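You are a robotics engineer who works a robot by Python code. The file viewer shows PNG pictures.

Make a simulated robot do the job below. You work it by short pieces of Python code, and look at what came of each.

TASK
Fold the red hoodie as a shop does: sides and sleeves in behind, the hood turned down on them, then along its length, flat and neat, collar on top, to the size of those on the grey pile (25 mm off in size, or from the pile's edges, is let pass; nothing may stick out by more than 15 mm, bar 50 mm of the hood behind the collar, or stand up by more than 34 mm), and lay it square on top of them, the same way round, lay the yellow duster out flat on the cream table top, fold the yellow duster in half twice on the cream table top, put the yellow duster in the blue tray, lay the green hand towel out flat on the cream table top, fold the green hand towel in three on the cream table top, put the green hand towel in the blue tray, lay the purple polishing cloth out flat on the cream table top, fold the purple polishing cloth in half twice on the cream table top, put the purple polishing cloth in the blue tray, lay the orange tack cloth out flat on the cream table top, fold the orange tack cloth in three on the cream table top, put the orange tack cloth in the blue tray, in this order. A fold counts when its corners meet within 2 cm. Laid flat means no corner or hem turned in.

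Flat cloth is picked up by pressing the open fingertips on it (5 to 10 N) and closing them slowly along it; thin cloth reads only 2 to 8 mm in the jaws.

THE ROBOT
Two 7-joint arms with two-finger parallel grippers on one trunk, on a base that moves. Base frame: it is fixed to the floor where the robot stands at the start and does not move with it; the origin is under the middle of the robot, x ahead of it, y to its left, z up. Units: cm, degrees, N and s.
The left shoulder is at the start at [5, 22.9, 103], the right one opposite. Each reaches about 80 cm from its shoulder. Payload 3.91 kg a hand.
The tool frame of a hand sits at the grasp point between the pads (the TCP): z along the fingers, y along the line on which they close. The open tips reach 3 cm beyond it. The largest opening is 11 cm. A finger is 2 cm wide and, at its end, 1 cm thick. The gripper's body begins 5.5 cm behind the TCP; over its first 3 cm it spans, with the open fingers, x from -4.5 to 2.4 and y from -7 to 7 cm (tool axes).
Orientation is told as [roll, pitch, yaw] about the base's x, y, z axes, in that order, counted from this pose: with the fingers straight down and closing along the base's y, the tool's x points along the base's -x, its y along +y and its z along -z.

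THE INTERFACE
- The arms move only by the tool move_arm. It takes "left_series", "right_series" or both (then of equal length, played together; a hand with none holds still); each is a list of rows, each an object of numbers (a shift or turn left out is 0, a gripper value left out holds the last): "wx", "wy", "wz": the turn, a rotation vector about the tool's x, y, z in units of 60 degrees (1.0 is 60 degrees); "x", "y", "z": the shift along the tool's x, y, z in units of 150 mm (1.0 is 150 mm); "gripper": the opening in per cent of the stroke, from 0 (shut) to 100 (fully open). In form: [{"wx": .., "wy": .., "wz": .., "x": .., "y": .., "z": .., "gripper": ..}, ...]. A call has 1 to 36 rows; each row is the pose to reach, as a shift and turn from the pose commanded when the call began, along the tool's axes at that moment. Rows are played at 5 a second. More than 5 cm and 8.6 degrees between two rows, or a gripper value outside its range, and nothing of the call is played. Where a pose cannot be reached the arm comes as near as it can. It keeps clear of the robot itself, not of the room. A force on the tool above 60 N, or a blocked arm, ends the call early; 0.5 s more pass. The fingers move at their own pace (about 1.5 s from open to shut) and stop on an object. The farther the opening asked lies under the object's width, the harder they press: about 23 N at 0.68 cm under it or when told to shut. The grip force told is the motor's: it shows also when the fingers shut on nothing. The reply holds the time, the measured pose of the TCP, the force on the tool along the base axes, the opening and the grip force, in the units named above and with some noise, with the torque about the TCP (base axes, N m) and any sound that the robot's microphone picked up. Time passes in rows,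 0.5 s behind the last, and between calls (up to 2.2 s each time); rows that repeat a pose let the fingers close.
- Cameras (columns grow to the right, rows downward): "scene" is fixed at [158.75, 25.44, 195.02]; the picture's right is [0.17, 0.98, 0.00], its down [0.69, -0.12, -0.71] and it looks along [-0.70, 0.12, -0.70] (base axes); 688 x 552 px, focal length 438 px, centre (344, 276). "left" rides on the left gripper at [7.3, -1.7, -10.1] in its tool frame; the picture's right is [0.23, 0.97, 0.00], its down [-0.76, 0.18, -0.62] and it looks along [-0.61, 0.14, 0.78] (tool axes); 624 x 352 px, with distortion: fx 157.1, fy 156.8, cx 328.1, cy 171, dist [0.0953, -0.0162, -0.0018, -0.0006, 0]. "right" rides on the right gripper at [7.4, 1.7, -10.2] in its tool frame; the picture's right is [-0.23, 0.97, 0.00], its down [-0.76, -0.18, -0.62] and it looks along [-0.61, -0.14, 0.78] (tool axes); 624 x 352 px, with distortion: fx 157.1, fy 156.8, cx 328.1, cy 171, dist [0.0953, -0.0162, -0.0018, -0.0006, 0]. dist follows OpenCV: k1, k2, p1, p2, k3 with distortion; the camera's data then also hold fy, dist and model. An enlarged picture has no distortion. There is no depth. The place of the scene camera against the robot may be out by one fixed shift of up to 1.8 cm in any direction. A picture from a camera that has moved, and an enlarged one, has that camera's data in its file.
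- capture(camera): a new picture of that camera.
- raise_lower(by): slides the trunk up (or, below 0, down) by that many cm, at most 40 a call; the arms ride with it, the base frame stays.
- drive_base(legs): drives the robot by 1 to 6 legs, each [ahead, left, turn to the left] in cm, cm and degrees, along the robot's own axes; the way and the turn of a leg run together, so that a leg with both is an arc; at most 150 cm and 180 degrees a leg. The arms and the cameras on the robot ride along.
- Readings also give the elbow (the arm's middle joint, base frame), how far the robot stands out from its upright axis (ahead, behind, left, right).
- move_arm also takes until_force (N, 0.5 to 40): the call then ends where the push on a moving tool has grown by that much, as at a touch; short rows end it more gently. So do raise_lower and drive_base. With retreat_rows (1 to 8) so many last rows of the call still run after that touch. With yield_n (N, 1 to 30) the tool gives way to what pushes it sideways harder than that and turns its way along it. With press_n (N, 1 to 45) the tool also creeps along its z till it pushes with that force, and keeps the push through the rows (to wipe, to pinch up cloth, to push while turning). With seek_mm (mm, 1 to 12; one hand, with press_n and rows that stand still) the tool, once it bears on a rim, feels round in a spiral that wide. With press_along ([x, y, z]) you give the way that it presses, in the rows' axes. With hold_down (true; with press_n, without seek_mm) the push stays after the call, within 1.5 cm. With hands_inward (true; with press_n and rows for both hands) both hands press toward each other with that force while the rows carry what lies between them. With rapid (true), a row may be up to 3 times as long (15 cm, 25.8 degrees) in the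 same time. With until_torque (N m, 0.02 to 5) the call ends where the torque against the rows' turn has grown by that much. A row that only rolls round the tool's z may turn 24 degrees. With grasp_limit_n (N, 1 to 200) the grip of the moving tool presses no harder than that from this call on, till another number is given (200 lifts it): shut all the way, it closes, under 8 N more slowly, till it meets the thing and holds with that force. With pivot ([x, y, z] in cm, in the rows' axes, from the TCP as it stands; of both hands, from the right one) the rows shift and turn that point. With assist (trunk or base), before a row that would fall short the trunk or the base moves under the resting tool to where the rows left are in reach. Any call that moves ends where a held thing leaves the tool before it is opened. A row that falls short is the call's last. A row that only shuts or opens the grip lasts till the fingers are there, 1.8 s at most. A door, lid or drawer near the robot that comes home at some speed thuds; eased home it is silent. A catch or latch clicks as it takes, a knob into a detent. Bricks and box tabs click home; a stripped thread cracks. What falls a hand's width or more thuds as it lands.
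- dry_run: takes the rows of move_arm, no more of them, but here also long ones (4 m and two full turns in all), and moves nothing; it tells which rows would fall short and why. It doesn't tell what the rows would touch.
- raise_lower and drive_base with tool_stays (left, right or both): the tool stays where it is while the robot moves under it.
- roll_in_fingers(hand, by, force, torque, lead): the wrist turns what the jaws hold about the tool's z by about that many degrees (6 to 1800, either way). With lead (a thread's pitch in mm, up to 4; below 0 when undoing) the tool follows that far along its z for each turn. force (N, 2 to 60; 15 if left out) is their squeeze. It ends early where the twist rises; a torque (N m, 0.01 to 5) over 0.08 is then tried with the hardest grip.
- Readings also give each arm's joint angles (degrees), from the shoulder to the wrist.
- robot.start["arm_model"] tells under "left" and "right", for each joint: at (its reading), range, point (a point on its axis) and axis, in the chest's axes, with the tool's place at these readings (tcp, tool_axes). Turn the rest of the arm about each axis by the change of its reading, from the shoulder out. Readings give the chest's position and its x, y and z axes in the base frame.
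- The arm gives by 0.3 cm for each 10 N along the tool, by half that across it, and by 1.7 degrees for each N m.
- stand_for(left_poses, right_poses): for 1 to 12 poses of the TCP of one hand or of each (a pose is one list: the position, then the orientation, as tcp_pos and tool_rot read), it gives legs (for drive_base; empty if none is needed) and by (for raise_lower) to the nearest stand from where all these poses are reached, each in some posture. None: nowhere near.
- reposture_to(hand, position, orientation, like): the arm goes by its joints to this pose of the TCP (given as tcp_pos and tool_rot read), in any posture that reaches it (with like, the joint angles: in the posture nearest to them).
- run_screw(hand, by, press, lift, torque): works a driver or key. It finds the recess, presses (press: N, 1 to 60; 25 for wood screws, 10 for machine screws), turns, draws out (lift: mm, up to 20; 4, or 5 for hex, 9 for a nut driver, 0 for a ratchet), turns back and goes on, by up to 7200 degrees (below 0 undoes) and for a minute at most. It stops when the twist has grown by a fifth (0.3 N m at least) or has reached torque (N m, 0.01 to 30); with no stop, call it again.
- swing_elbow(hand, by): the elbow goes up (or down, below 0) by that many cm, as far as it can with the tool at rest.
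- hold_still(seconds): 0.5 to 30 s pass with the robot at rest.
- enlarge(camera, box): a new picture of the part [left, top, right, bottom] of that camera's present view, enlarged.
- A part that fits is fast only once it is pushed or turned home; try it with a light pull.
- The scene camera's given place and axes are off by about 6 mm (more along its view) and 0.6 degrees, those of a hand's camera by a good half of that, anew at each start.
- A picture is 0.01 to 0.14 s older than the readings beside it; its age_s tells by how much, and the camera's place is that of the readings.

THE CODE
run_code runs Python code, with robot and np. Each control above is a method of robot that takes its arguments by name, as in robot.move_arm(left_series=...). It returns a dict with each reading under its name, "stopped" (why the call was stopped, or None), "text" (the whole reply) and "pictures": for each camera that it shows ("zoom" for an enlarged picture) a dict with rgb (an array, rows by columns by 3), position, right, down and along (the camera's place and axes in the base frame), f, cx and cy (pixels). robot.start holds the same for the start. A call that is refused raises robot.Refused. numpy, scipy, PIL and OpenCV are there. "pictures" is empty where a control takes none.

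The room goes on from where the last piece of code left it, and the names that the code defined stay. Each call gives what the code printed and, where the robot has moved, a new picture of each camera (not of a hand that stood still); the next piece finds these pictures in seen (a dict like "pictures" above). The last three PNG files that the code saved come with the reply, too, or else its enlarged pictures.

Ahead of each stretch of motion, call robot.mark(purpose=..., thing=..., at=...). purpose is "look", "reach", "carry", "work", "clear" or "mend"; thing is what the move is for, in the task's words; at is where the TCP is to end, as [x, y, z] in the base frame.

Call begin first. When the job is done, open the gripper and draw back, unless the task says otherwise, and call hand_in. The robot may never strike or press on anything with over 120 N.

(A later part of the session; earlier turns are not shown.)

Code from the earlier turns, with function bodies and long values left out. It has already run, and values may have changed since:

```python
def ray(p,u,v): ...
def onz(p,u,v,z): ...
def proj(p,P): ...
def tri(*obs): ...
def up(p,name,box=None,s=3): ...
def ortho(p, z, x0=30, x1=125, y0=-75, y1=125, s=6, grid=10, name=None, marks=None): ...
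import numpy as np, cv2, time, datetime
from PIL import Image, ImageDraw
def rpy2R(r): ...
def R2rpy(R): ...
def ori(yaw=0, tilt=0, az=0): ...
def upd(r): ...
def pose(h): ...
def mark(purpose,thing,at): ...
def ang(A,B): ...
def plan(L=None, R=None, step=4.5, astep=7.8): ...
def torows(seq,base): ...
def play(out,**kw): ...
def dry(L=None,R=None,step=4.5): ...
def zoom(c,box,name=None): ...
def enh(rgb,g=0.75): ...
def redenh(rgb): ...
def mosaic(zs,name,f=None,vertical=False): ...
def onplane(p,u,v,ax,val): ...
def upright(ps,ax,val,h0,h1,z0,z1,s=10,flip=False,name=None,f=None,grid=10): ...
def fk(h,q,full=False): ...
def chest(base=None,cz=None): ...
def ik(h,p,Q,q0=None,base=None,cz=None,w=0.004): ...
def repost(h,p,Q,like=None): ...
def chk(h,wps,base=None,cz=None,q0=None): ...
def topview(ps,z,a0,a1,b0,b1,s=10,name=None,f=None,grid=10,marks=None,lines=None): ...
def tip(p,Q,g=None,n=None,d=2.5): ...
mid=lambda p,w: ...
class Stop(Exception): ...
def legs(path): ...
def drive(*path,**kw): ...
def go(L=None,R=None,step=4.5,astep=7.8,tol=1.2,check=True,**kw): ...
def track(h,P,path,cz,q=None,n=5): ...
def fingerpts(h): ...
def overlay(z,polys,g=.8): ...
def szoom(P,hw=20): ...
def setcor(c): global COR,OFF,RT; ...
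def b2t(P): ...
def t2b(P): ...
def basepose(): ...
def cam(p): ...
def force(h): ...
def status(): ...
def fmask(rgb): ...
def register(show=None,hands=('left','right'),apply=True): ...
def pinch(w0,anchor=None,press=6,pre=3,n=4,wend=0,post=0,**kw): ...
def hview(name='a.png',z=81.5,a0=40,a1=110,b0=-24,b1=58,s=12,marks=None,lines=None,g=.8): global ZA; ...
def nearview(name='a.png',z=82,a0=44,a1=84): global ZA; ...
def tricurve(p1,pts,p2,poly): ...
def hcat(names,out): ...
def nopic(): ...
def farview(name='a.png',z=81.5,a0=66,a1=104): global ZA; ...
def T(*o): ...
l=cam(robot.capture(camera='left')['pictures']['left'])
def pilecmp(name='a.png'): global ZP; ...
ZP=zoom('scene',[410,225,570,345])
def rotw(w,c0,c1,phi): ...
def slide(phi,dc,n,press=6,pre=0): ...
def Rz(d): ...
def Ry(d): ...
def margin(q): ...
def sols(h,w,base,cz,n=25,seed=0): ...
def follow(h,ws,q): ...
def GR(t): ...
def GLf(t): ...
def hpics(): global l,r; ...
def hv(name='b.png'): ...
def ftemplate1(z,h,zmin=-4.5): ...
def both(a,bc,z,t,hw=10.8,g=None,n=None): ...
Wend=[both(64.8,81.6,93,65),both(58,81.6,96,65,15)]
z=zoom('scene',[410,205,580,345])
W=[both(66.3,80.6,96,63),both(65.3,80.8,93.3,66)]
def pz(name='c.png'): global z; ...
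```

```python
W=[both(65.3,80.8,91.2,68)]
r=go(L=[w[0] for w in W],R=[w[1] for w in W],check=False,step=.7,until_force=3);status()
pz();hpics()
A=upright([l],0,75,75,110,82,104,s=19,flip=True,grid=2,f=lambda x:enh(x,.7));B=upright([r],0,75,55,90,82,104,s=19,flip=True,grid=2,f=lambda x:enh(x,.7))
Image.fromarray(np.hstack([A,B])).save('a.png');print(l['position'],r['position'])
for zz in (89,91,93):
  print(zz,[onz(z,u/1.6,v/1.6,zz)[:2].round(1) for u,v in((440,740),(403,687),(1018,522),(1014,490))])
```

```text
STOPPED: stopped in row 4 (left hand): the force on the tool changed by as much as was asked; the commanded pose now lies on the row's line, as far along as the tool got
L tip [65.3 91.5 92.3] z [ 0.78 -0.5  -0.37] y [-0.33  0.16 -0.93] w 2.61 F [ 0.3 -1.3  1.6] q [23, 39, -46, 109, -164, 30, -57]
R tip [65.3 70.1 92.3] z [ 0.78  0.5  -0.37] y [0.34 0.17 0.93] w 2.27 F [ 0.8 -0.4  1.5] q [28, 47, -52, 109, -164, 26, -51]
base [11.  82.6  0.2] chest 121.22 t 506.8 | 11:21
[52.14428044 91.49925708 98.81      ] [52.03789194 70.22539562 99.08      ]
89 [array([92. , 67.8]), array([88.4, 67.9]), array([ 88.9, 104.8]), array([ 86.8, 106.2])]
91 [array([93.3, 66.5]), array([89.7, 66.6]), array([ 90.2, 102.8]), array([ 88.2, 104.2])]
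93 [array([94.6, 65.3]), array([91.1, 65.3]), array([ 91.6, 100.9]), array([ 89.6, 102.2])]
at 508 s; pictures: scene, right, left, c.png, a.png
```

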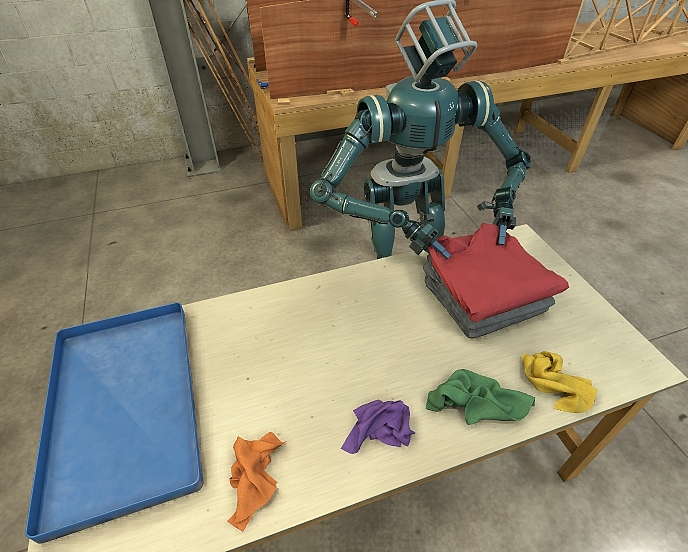

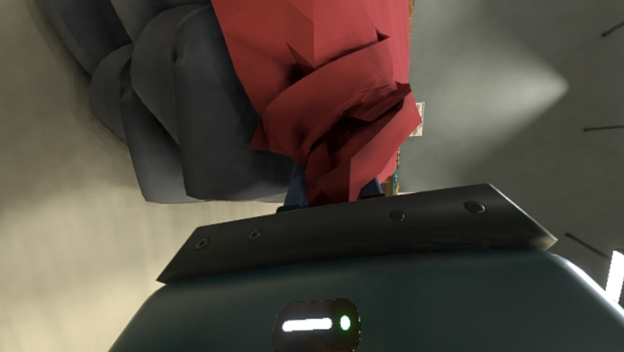

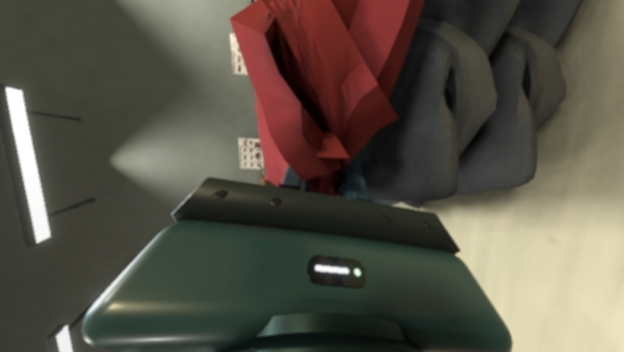

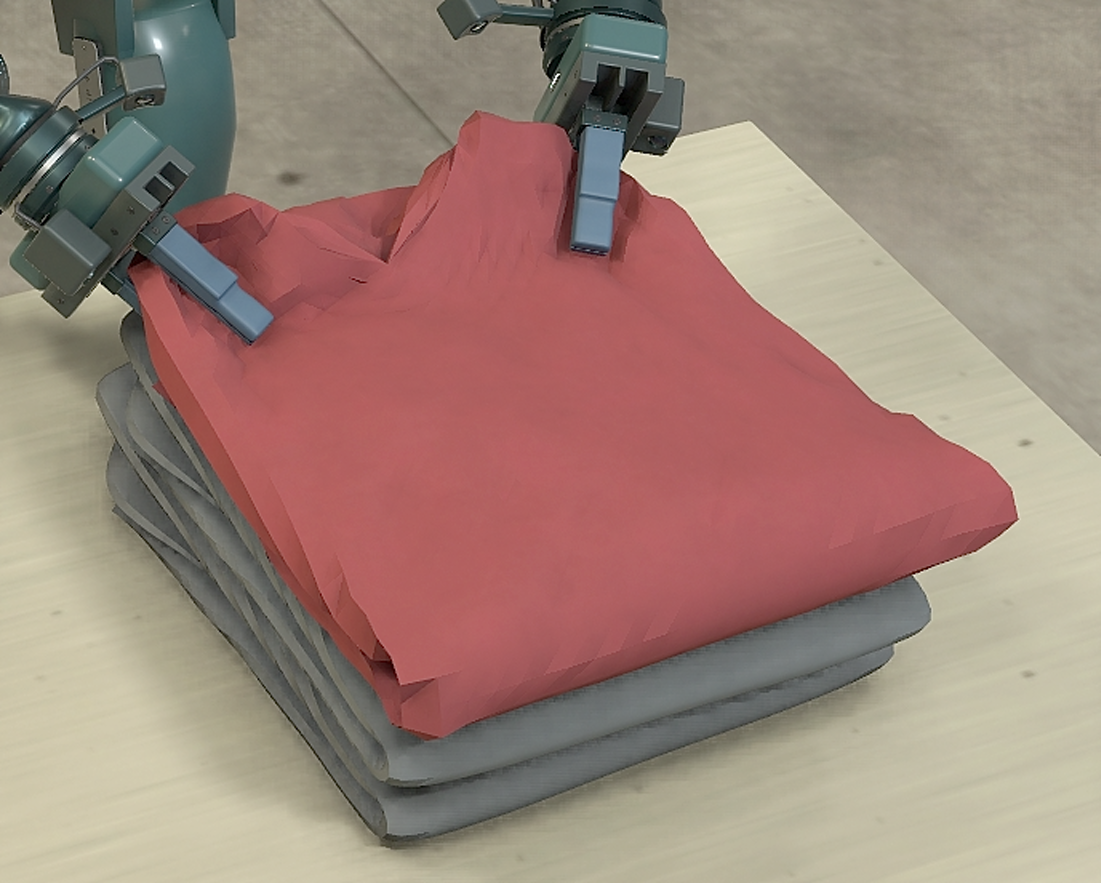

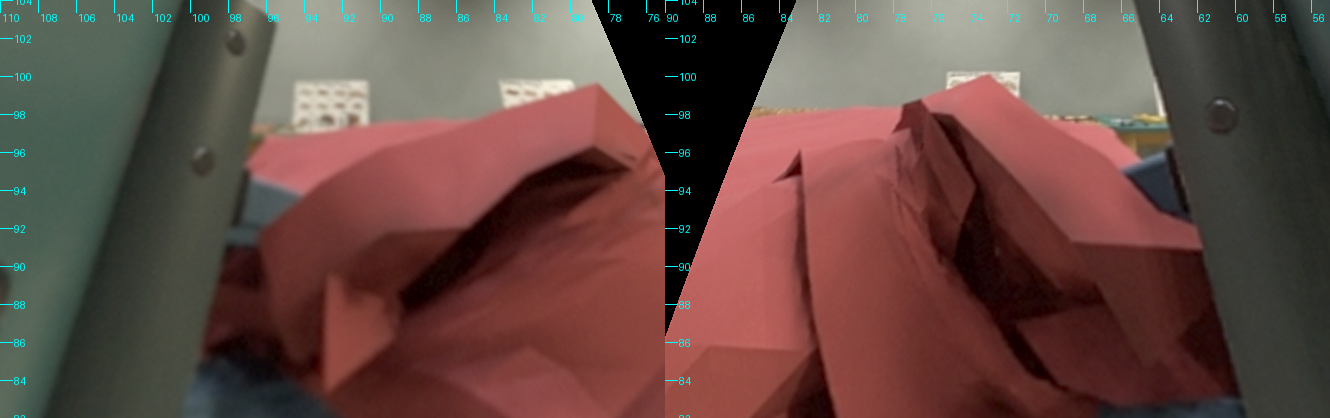

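```python
mark('clear','red hoodie',[54,101,103])
W=[both(65.3,80.8,93.2,68,10.8,4,1),both(65.2,80.8,93.9,68,10.8,5.4,2),both(61,80.8,94.1,66,14,5.4),both(57,80.8,95,62,18,5.4),both(56,80.8,103,48,21,8)]
dry(L=[w[0] for w in W],R=[w[1] for w in W])
r=go(L=[w[0] for w in W],R=[w[1] for w in W],check=False,step=2.5,grasp_limit_n=200);status()
pz();hpics();hv()
register()
```

```text
dry 9 rows: every row is in reach
L tip [ 55.9 101.7 103. ] z [ 0.61 -0.5  -0.62] y [-0.63  0.17 -0.76] w 8.01 F [-0.9  0.9  0.2] q [24, 70, -28, 133, -117, 50, -60]
R tip [ 56.   59.8 102.9] z [ 0.62  0.5  -0.61] y [0.63 0.16 0.76] w 7.97 F [ 1.1 -1.1 -0.6] q [21, 79, -28, 130, -108, 40, -66]
base [11.  82.6  0.2] chest 121.24 t 510.7 | 11:23
left score 0.8 shift [-0.81  1.86]
right score 0.69 shift [0.07 0.3 ]
COR [ 0.05 -0.64  1.73]
at 511 s; pictures: scene, right, left, c.png, b.png
```

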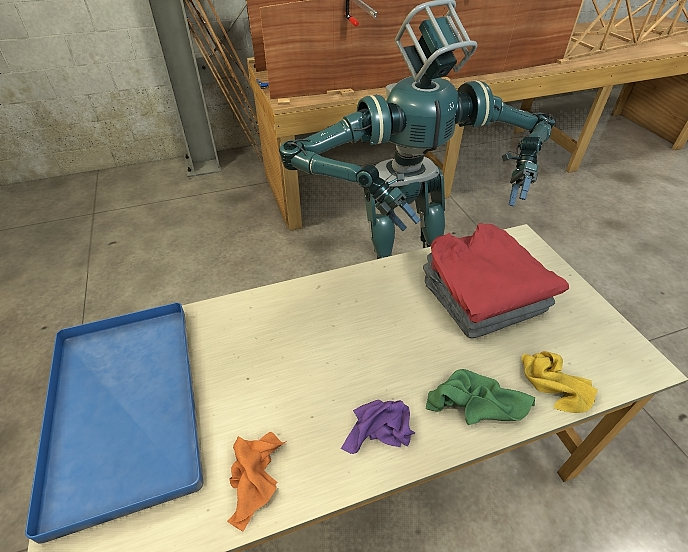

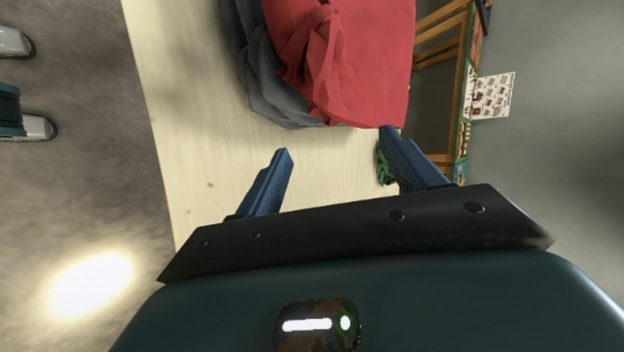

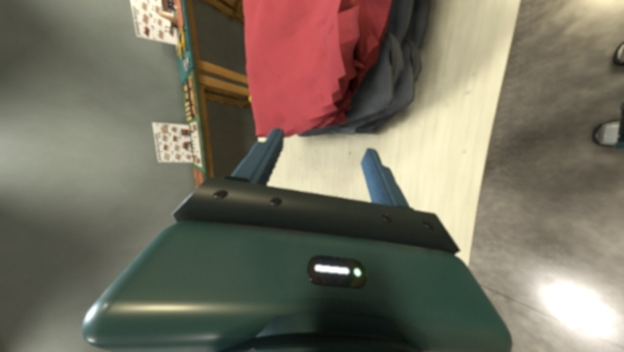

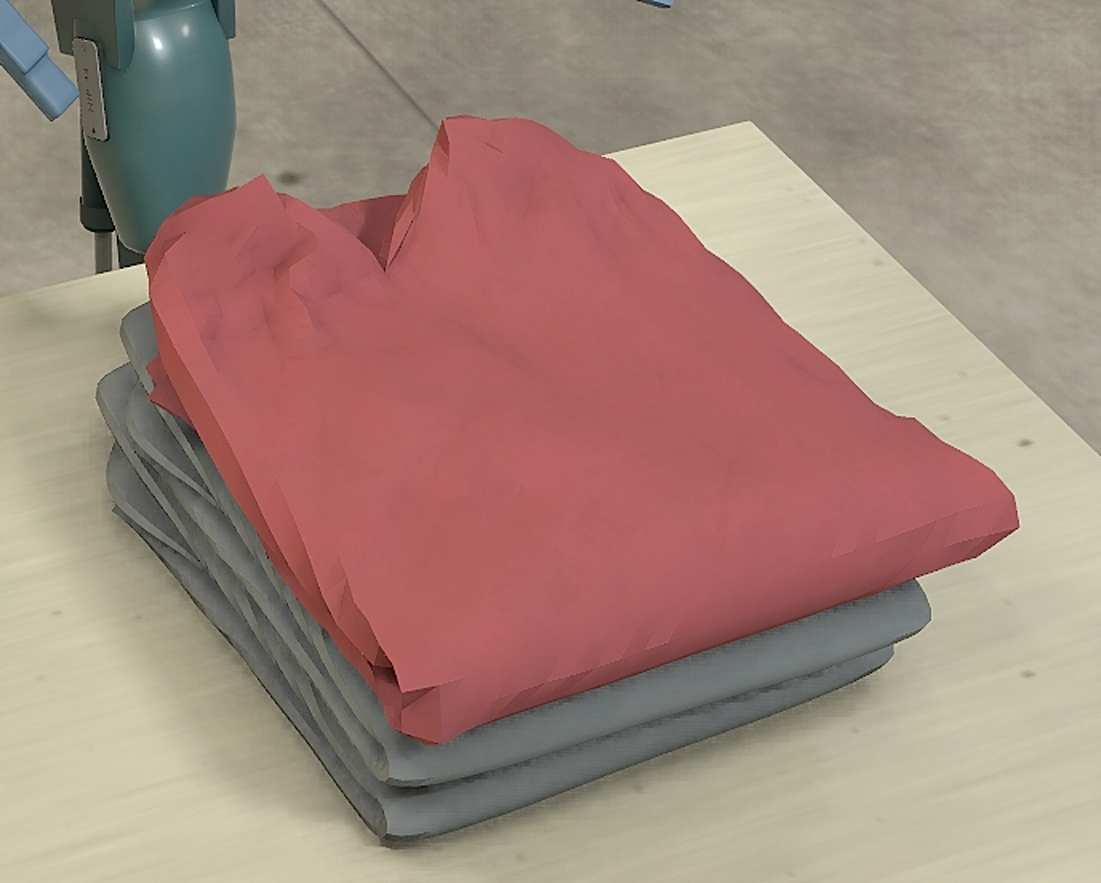

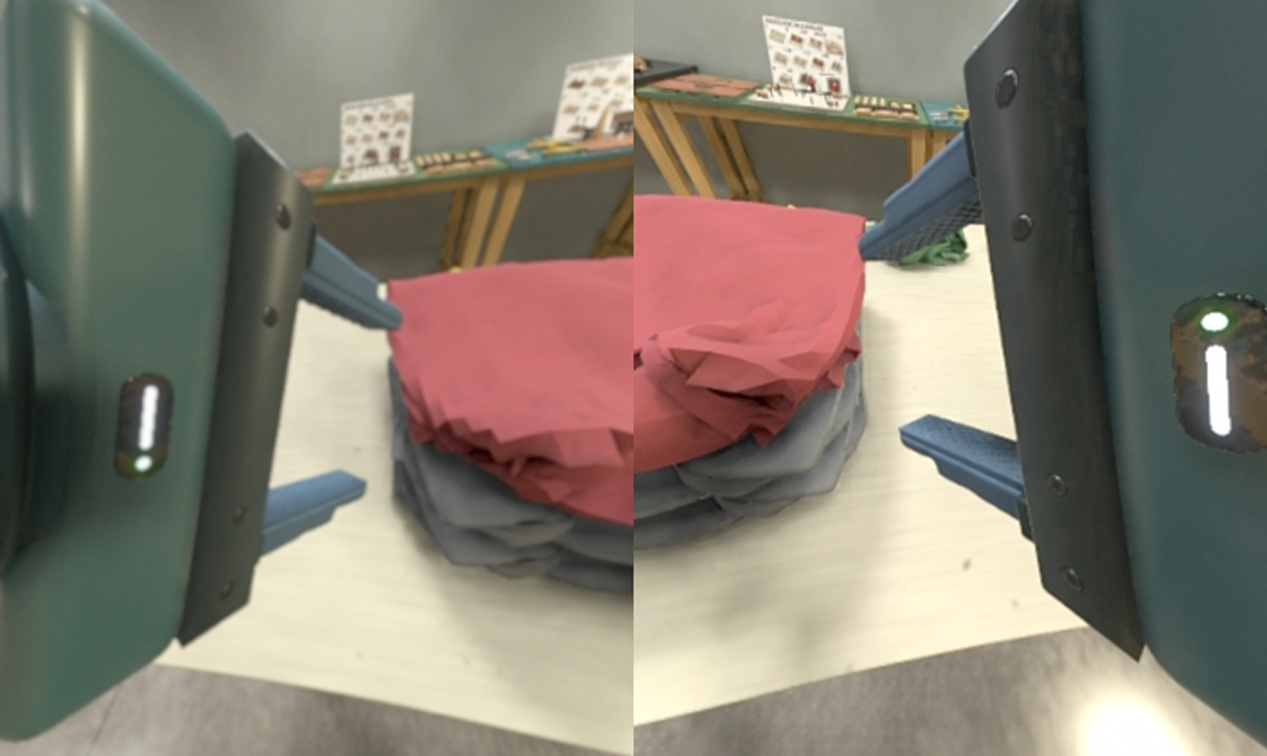

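```python
setcor([-0.6,-0.2,0.9])
hpics();zl=zoom('left',[230,0,440,150]);zr=zoom('right',[215,0,425,150])
print(zl['position'],zr['position'])
A=upright([zl],0,75,78,108,76,102,s=22,flip=True,grid=2,f=lambda x:enh(x,.7));B=upright([zr],0,75,58,88,76,102,s=22,flip=True,grid=2,f=lambda x:enh(x,.7))
Image.fromarray(np.hstack([A,B])).save('a.png')
a=np.rot90(enh(zl['rgb'],.7),-1);b=np.rot90(enh(zr['rgb'],.7),1)
Image.fromarray(cv2.resize(np.hstack([a,b]),None,fx=1.9,fy=1.9,interpolation=cv2.INTER_CUBIC)).save('b.png');print(zl['rgb'].shape)
```

```text
[ 45.84347629 102.10467296 113.32      ] [ 45.87591529  60.66255251 113.74      ]
(350, 624, 3)
at 511 s; pictures: a.png, b.png
```

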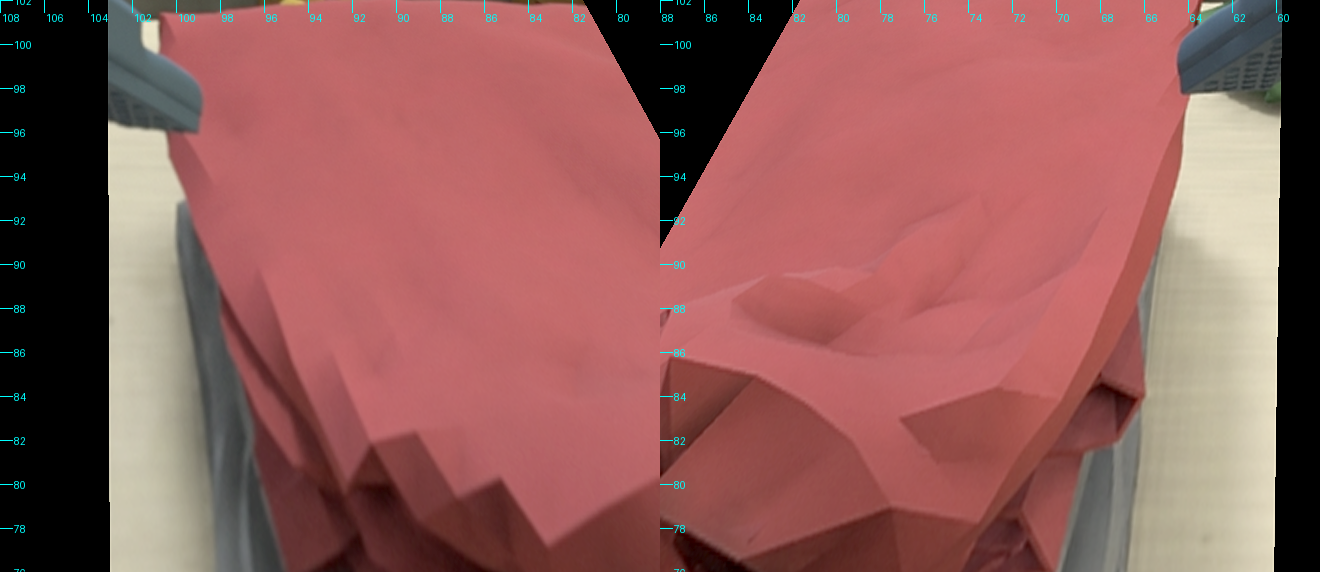

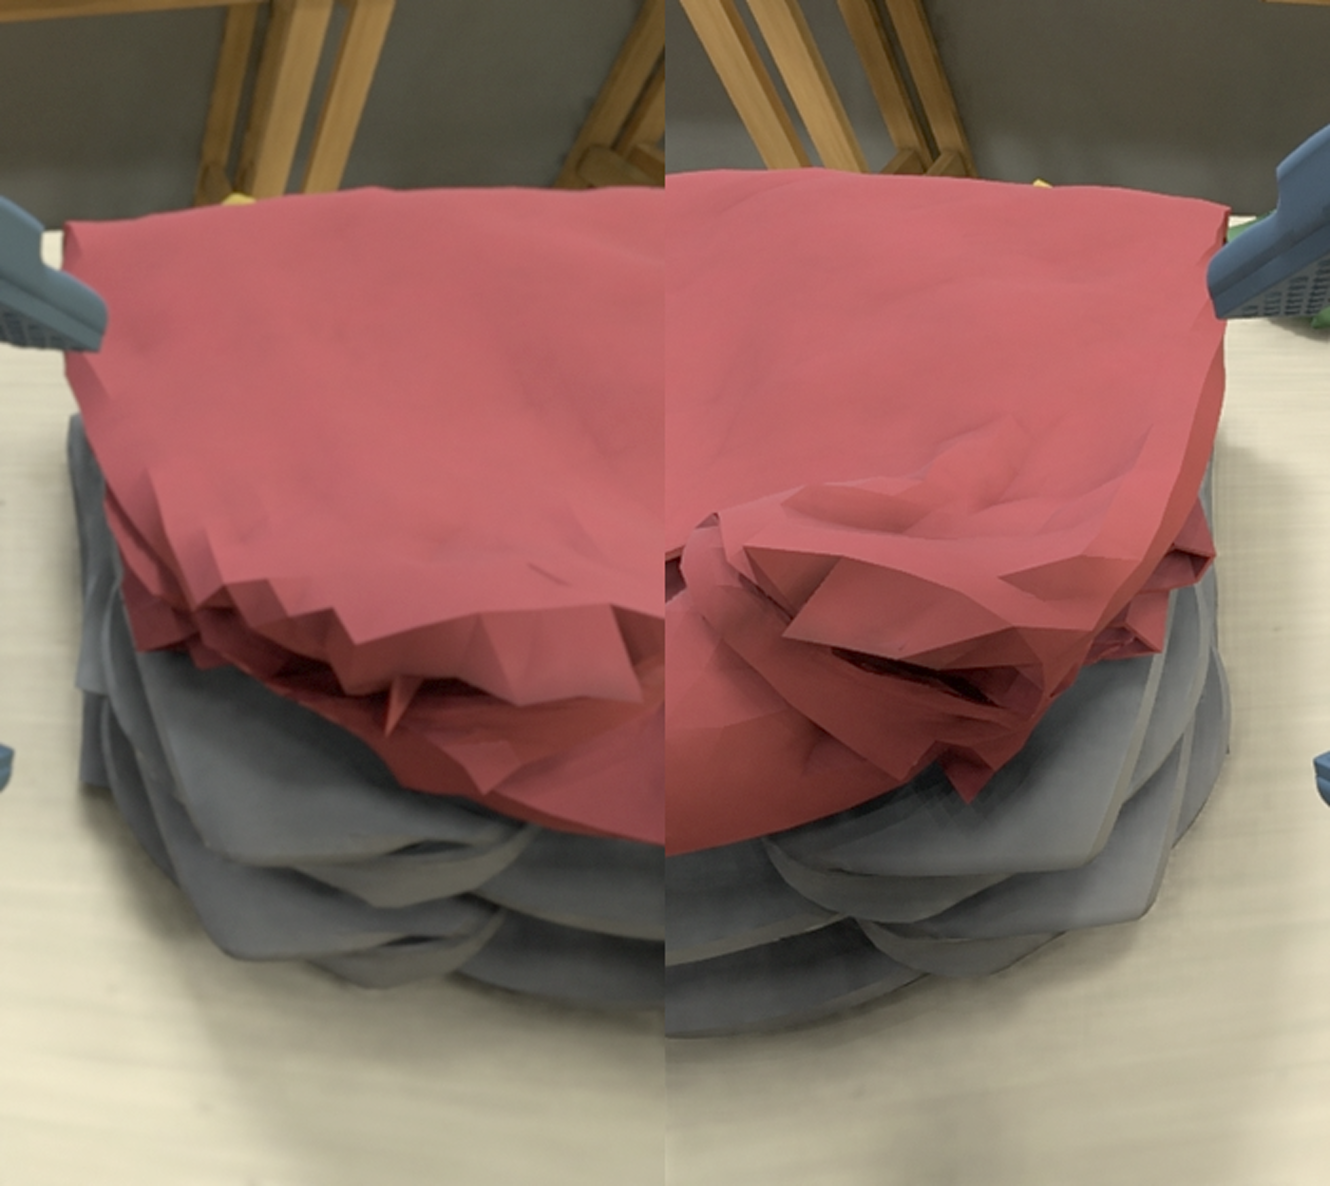

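```python
def Lp(x,y): return (zl,y/1.9,349-x/1.9)
def Rp(x,y): return (zr,623-y/1.9,x/1.9-350)
def Sp(x,y): return (z,x/1.6,y/1.6)
for nm,o in dict(Lnose=[Lp(67,222),Sp(1014,492)],Rnose=[Rp(1228,207),Sp(403,687)],Rhem=[Rp(1214,556),Sp(150,398)],Rhem2=[Rp(1163,650),Sp(147,368)],Rsh=[Rp(748,547),Sp(264,175)],Lsh=[Lp(610,605),Sp(447,118)],
   greyRsh=[Rp(1085,865),Sp(122,325)],greyLnose=[Lp(70,418),Sp(930,610)],Lbump=[Lp(66,375),Sp(912,417)],Rridge=[Rp(800,487),Sp(290,265)],Rcorner=[Rp(1090,630),Sp(147,258)],Lcorner=[Lp(222,585),Sp(612,158)]).items():
    P,e=tri(*o);print(nm,P.round(1),e)
A=topview([zl],93,50,100,78,108,s=16,name='t1.png',grid=5);B=topview([zr],93,50,100,58,88,s=16,name='t2.png',grid=5)
Image.fromarray(np.hstack([np.array(Image.open('t1.png')),np.array(Image.open('t2.png'))])).save('a.png')
import os
for f in('t1.png','t2.png'): os.remove(f)
```

```text
Lnose [91.1 99.9 94.9] [0.2, 0.2]
Rnose [92.4 64.6 95. ] [0.46, 0.46]
Rhem [67.4 64.4 91.5] [0.3, 0.3]
Rhem2 [64.  66.2 90.1] [0.3, 0.3]
Rsh [60.4 73.7 99.4] [0.42, 0.42]
Lsh [59.  87.2 98.1] [1.05, 1.05]
greyRsh [57.3 68.5 87. ] [0.36, 0.36]
greyLnose [89.  99.8 83.5] [1.19, 1.19]
Lbump [ 82.1 100.8  91.3] [1.28, 1.28]
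Rridge [64.7 74.2 97.1] [1.41, 1.41]
Rcorner [60.8 67.  95.4] [0.33, 0.33]
Lcorner [62.  95.9 95.7] [0.19, 0.19]
at 511 s; pictures: a.png
```

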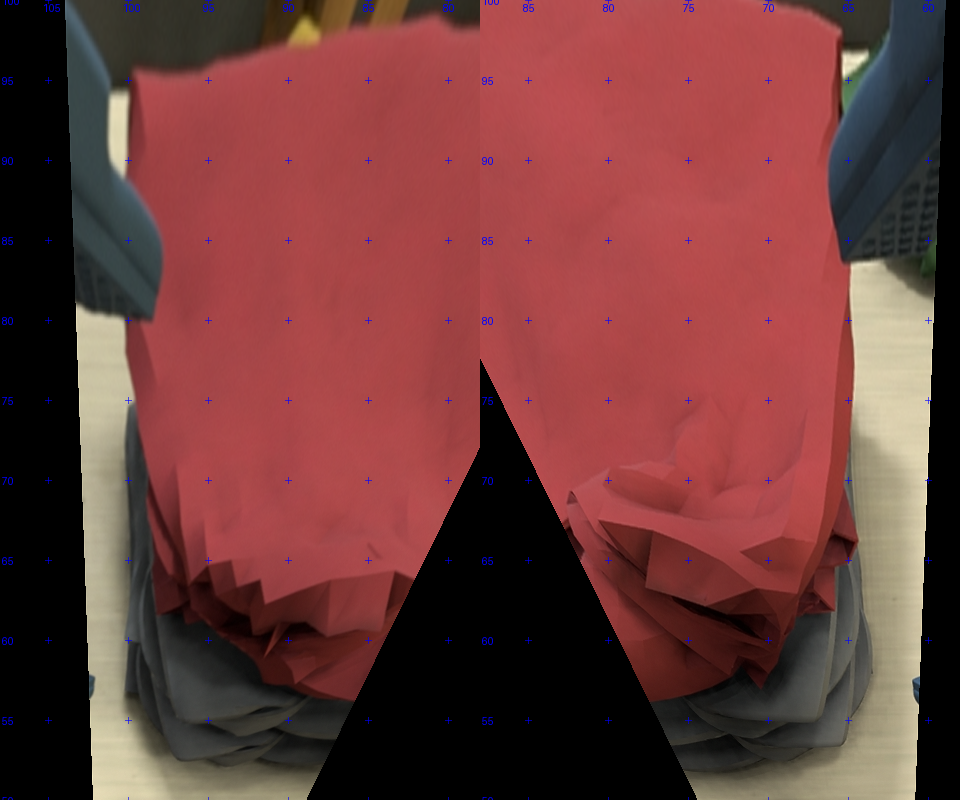

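```python
mark('reach','red hoodie: neaten the edges',[85,104,94])
drive([26,82.6,0.2]);
QL=ori(90,4,-90);QR=ori(-90,4,90)
Lw=[tip((82,104,101),Rz(-10)@ori(90,15,0),6.5),tip((85.5,104,96),QL,6.5)]
Rw=[tip((82,60.5,101),Rz(10)@ori(-90,15,0),6.5),tip((85.5,60.5,96),QR,6.5)]
go(L=Lw,R=Rw,check=False);status()
register(apply=False)
hpics()
A=upright([l],1,90,55,100,84,106,s=15,flip=False,grid=2,f=lambda x:enh(x,.7));B=upright([r],1,75,55,100,84,106,s=15,flip=False,grid=2,f=lambda x:enh(x,.7))
Image.fromarray(np.hstack([A,B])).save('a.png');print(l['position'],r['position'])
pz()
```

```text
L tip [ 85.5 103.9  96.1] z [ 0.01 -0.07 -1.  ] y [-1.    0.   -0.01] w 6.5 F [0.5 0.  0.7] q [69, 24, -52, 60, -118, 101, -64]
R tip [85.6 60.5 96.2] z [ 0.    0.07 -1.  ] y [ 1. -0.  0.] w 6.47 F [-0.1  0.7 -0.4] q [69, 25, -53, 60, -118, 101, -64]
base [25.9 82.7  0.2] chest 121.11 t 515.1 | 11:24
left score 0.45 shift [0.5  0.01]
right score 0.38 shift [ 0.45 -0.37]
COR [-0.6 -0.2  0.9]
[ 87.19284102  97.32173073 109.03      ] [ 87.13102491  66.94443364 109.31      ]
at 515 s; pictures: scene, right, left, a.png, c.png
```

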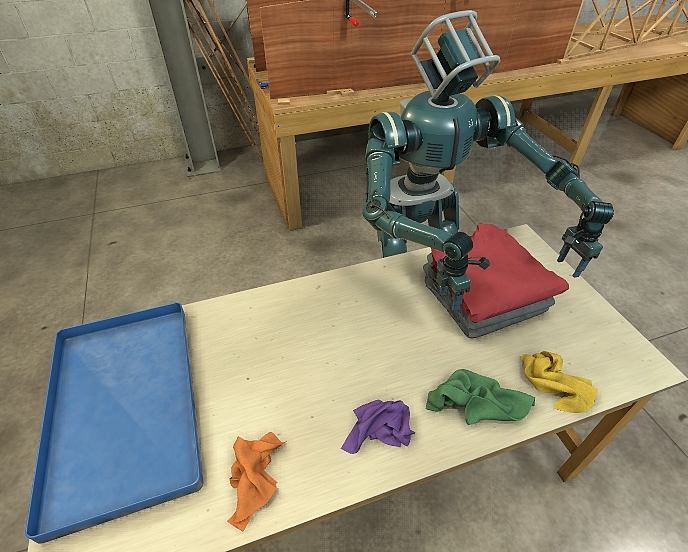

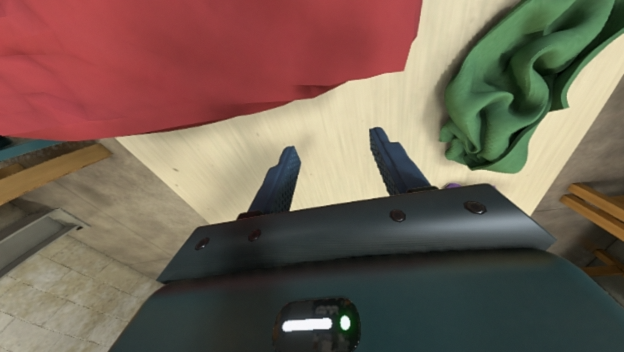

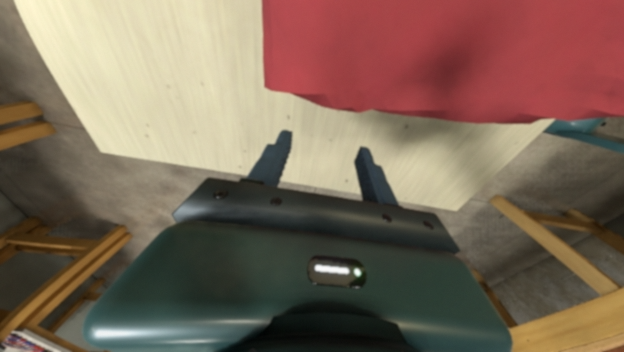

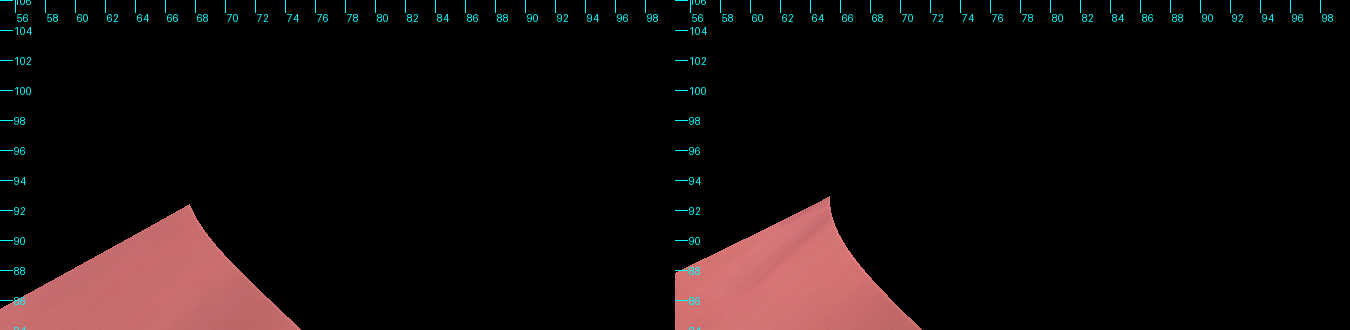

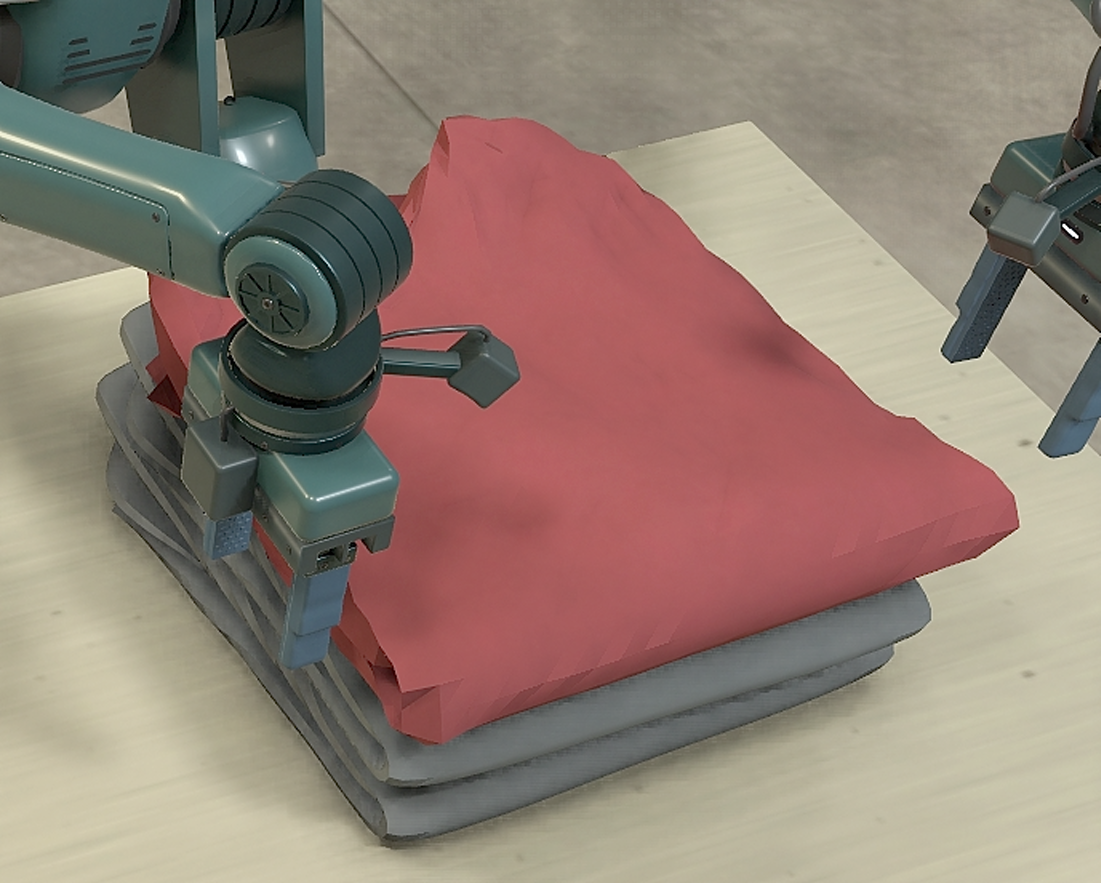

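```python
def edges(name='a.png',zz=94):
    hpics()
    topview([l],zz,55,100,88,108,s=18,name='t1.png',grid=2,f=lambda x:enh(x,.8));topview([r],zz,55,100,56,76,s=18,name='t2.png',grid=2,f=lambda x:enh(x,.8))
    Image.fromarray(np.hstack([np.array(Image.open('t1.png')),np.array(Image.open('t2.png'))])).save(name)
    for f in('t1.png','t2.png'): os.remove(f)
    print(l['position'].round(1),r['position'].round(1))
edges()
```

```text
[ 87.2  97.3 109. ] [ 87.1  66.9 109.3]
at 515 s; pictures: a.png
```

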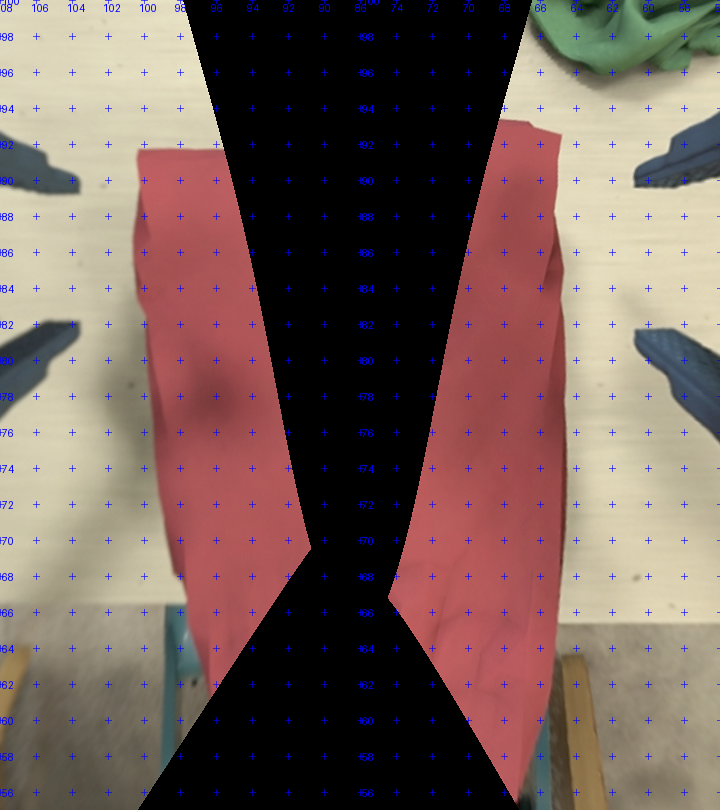

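```python
mark('work','red hoodie: pat the edges in',[85,98.5,93.3])
QL=ori(90,0,0);QR=ori(-90,0,0)
Lw=[tip((85.3,103,90.9),QL,6.5),tip((85.3,98.3,90.9),QL,6.5,6)]
Rw=[tip((85.8,62,90.9),QR,6.5),tip((85.8,66.5,90.9),QR,6.5,6)]
go(L=Lw,R=Rw,check=False);status()
pz();edges()
```

```text
L tip [85.3 98.3 90.9] z [-0.01  0.   -1.  ] y [-1.    0.    0.01] w 6.49 F [0.1 1.4 0.7] q [67, 16, -58, 56, -122, 97, -59]
R tip [85.5 66.5 90.7] z [-0.  0. -1.] y [ 1. -0. -0.] w 6.46 F [-1.  -1.2  0.6] q [67, 16, -58, 55, -122, 96, -59]
base [25.9 82.7  0.2] chest 121.11 t 517.2 | 11:25
[ 87.   90.8 103.3] [ 87.2  73.9 103.4]
at 517 s; pictures: scene, right, left, c.png, a.png
```

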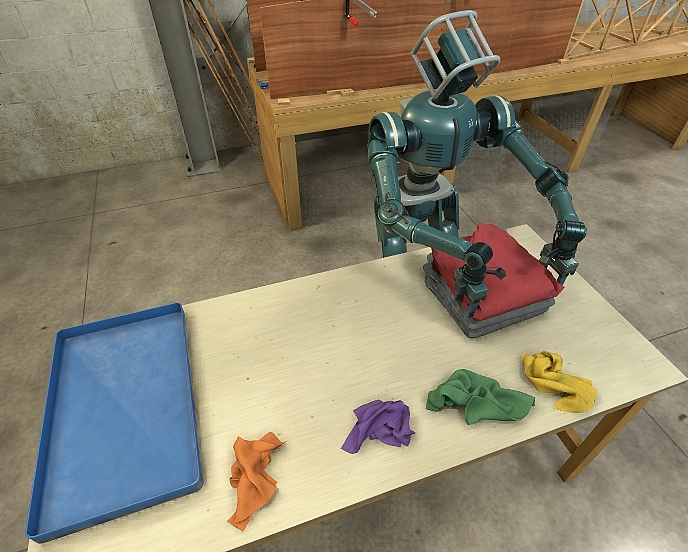

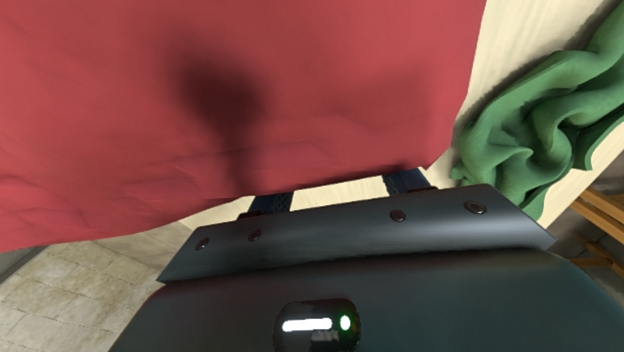

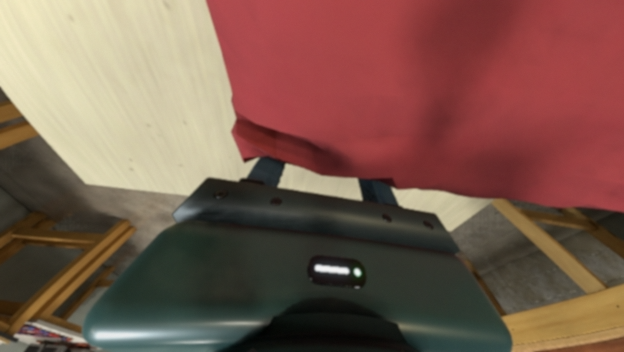

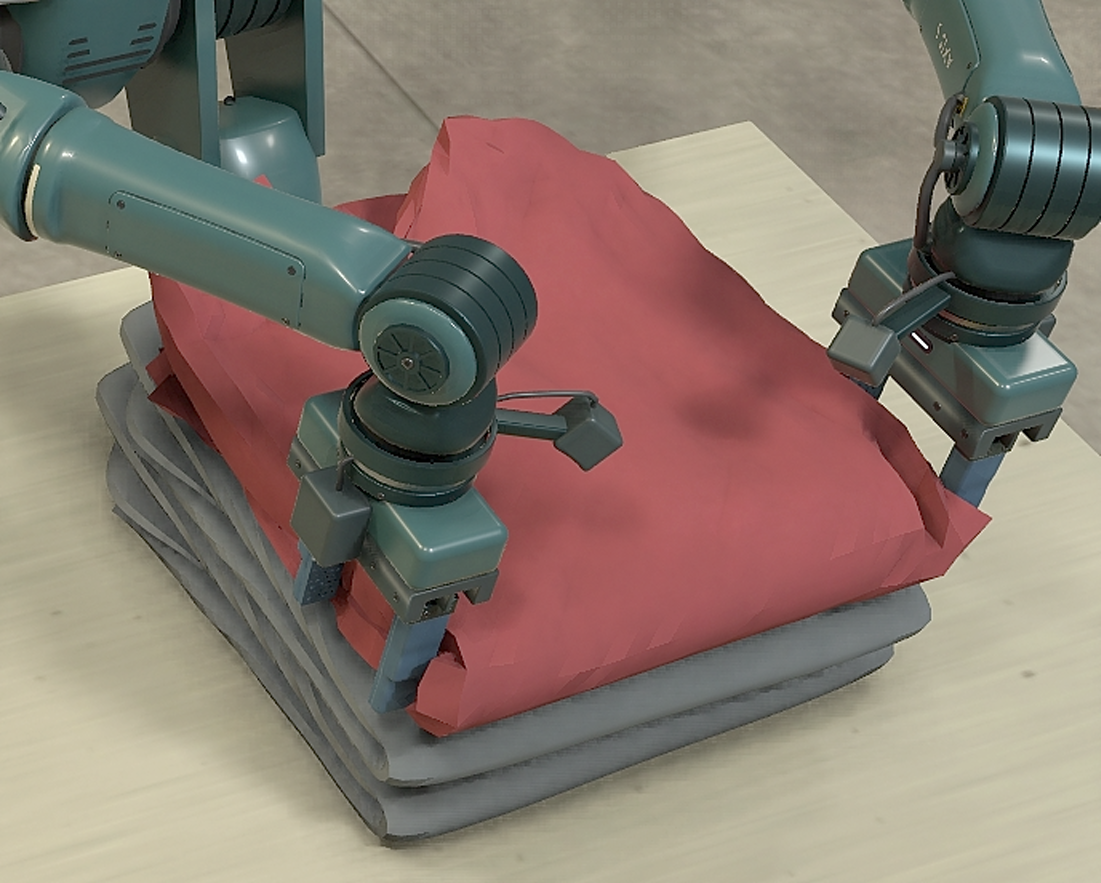

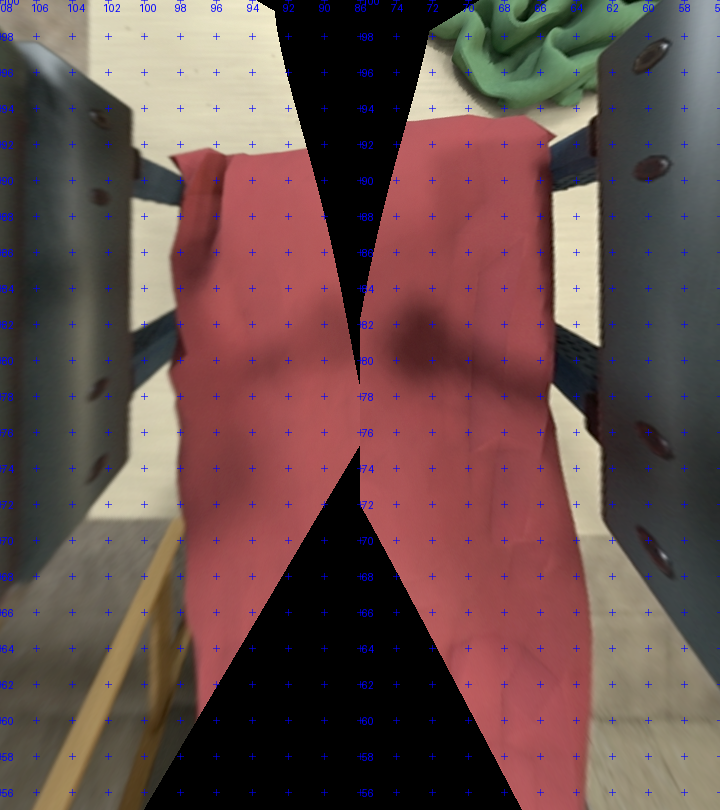

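```python
Lw=[tip((85.3,102.5,91.2),QL,6.5,3),tip((82,104,95),QL,6.5)]
Rw=[tip((85.8,62.5,91.2),QR,6.5,3),tip((82,60.5,95),QR,6.5)]
go(L=Lw,R=Rw,check=False);status()
pz();edges()
```

```text
L tip [ 82.1 103.8  94.9] z [ 0. -0. -1.] y [-1.  0. -0.] w 6.5 F [-0.1  0.2  0.3] q [64, 28, -54, 73, -119, 104, -57]
R tip [82.1 60.6 95. ] z [ 0. -0. -1.] y [ 1. -0.  0.] w 6.47 F [ 0.8 -0.4  0.3] q [64, 29, -54, 73, -119, 104, -57]
base [25.9 82.7  0.2] chest 121.13 t 518.7 | 11:26
[ 83.7  96.6 107.4] [ 83.6  68.  107.6]
at 519 s; pictures: scene, right, left, c.png, a.png
```

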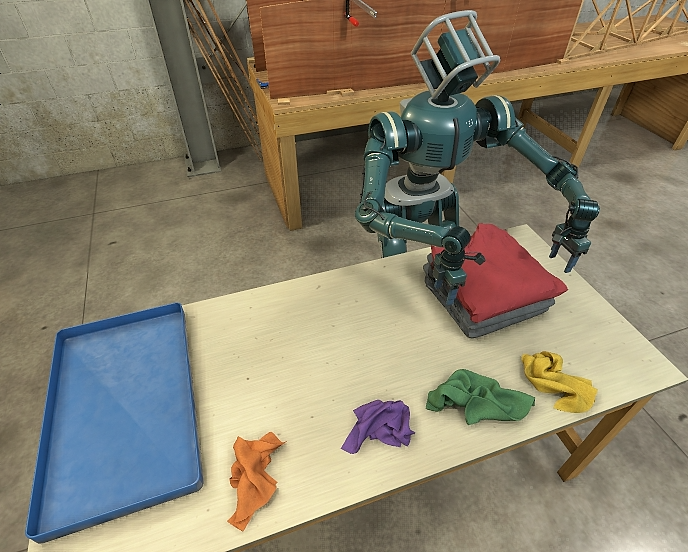

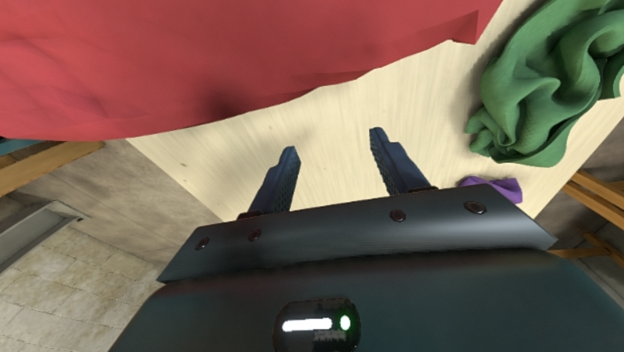

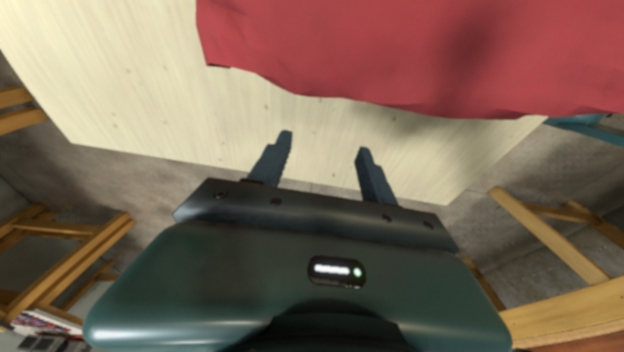

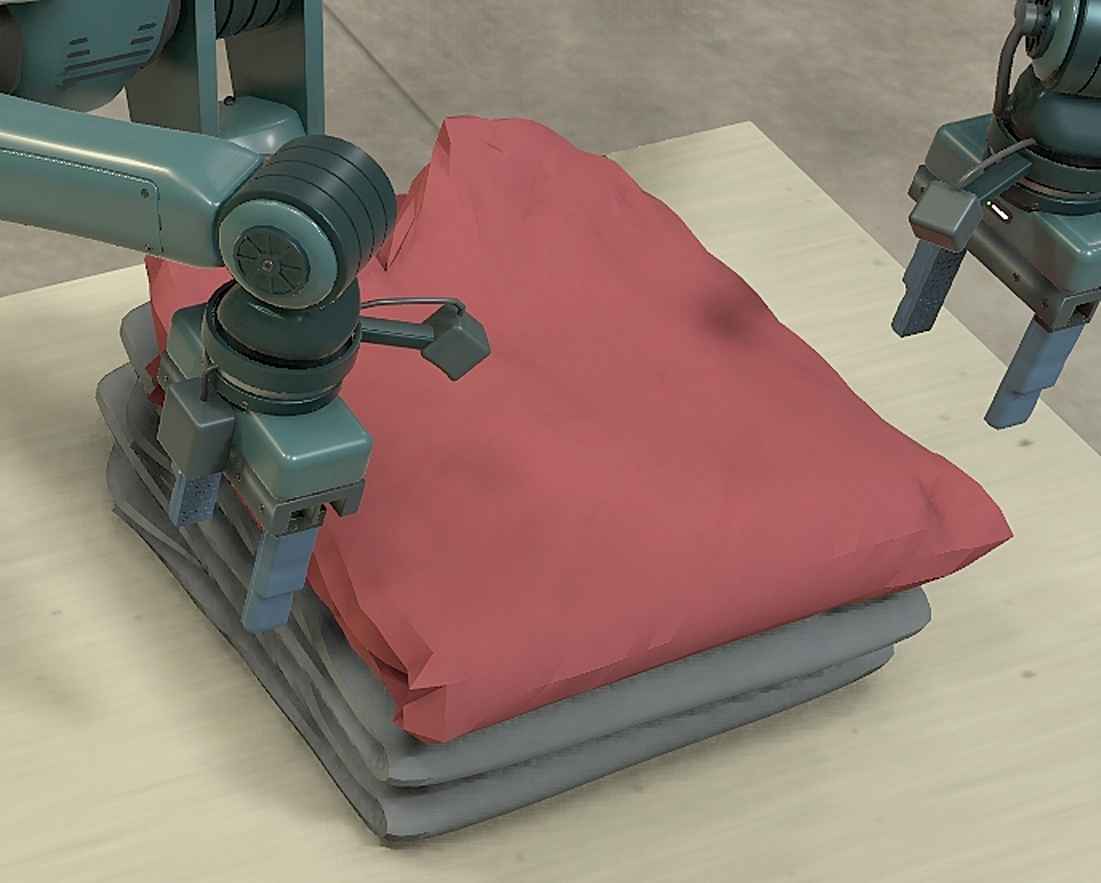

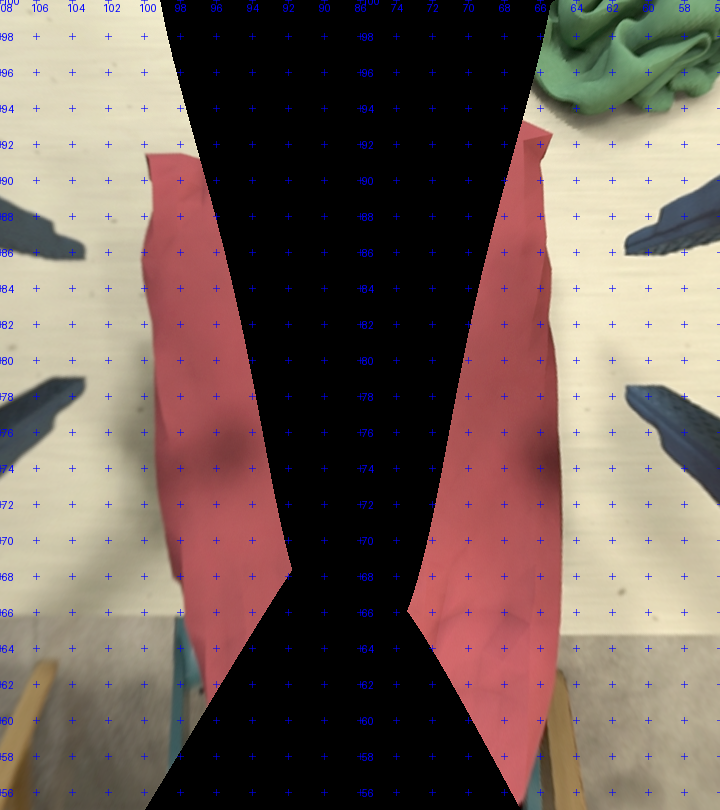

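```python
Lw=[tip((81.5,103,90.9),QL,8.5,3),tip((81.5,97,90.9),QL,8.5,7),tip((81.5,102.5,91.2),QL,8.5,3),tip((78,104,96),QL,8.5)]
Rw=[tip((72.5,61.3,90.9),QR,9,3),tip((72.5,67.3,90.8),QR,9,7),tip((72.5,62,91.2),QR,9,3),tip((72.5,60.5,96),QR,9)]
go(L=Lw,R=Rw,check=False);status()
pz();edges()
```

```text
L tip [ 77.6 104.2  96. ] z [ 0. -0. -1.] y [-1. -0. -0.] w 8.53 F [ 0.3  0.2 -0.2] q [64, 36, -58, 87, -112, 104, -48]
R tip [72.3 60.5 96.1] z [ 0.  0. -1.] y [1. 0. 0.] w 8.99 F [ 0.2 -0.5  0.3] q [63, 44, -60, 101, -107, 103, -40]
base [25.9 82.7  0.2] chest 121.12 t 522.1 | 11:27
[ 79.2  96.8 108.5] [ 74.1  67.8 108.6]
at 522 s; pictures: scene, right, left, c.png, a.png
```

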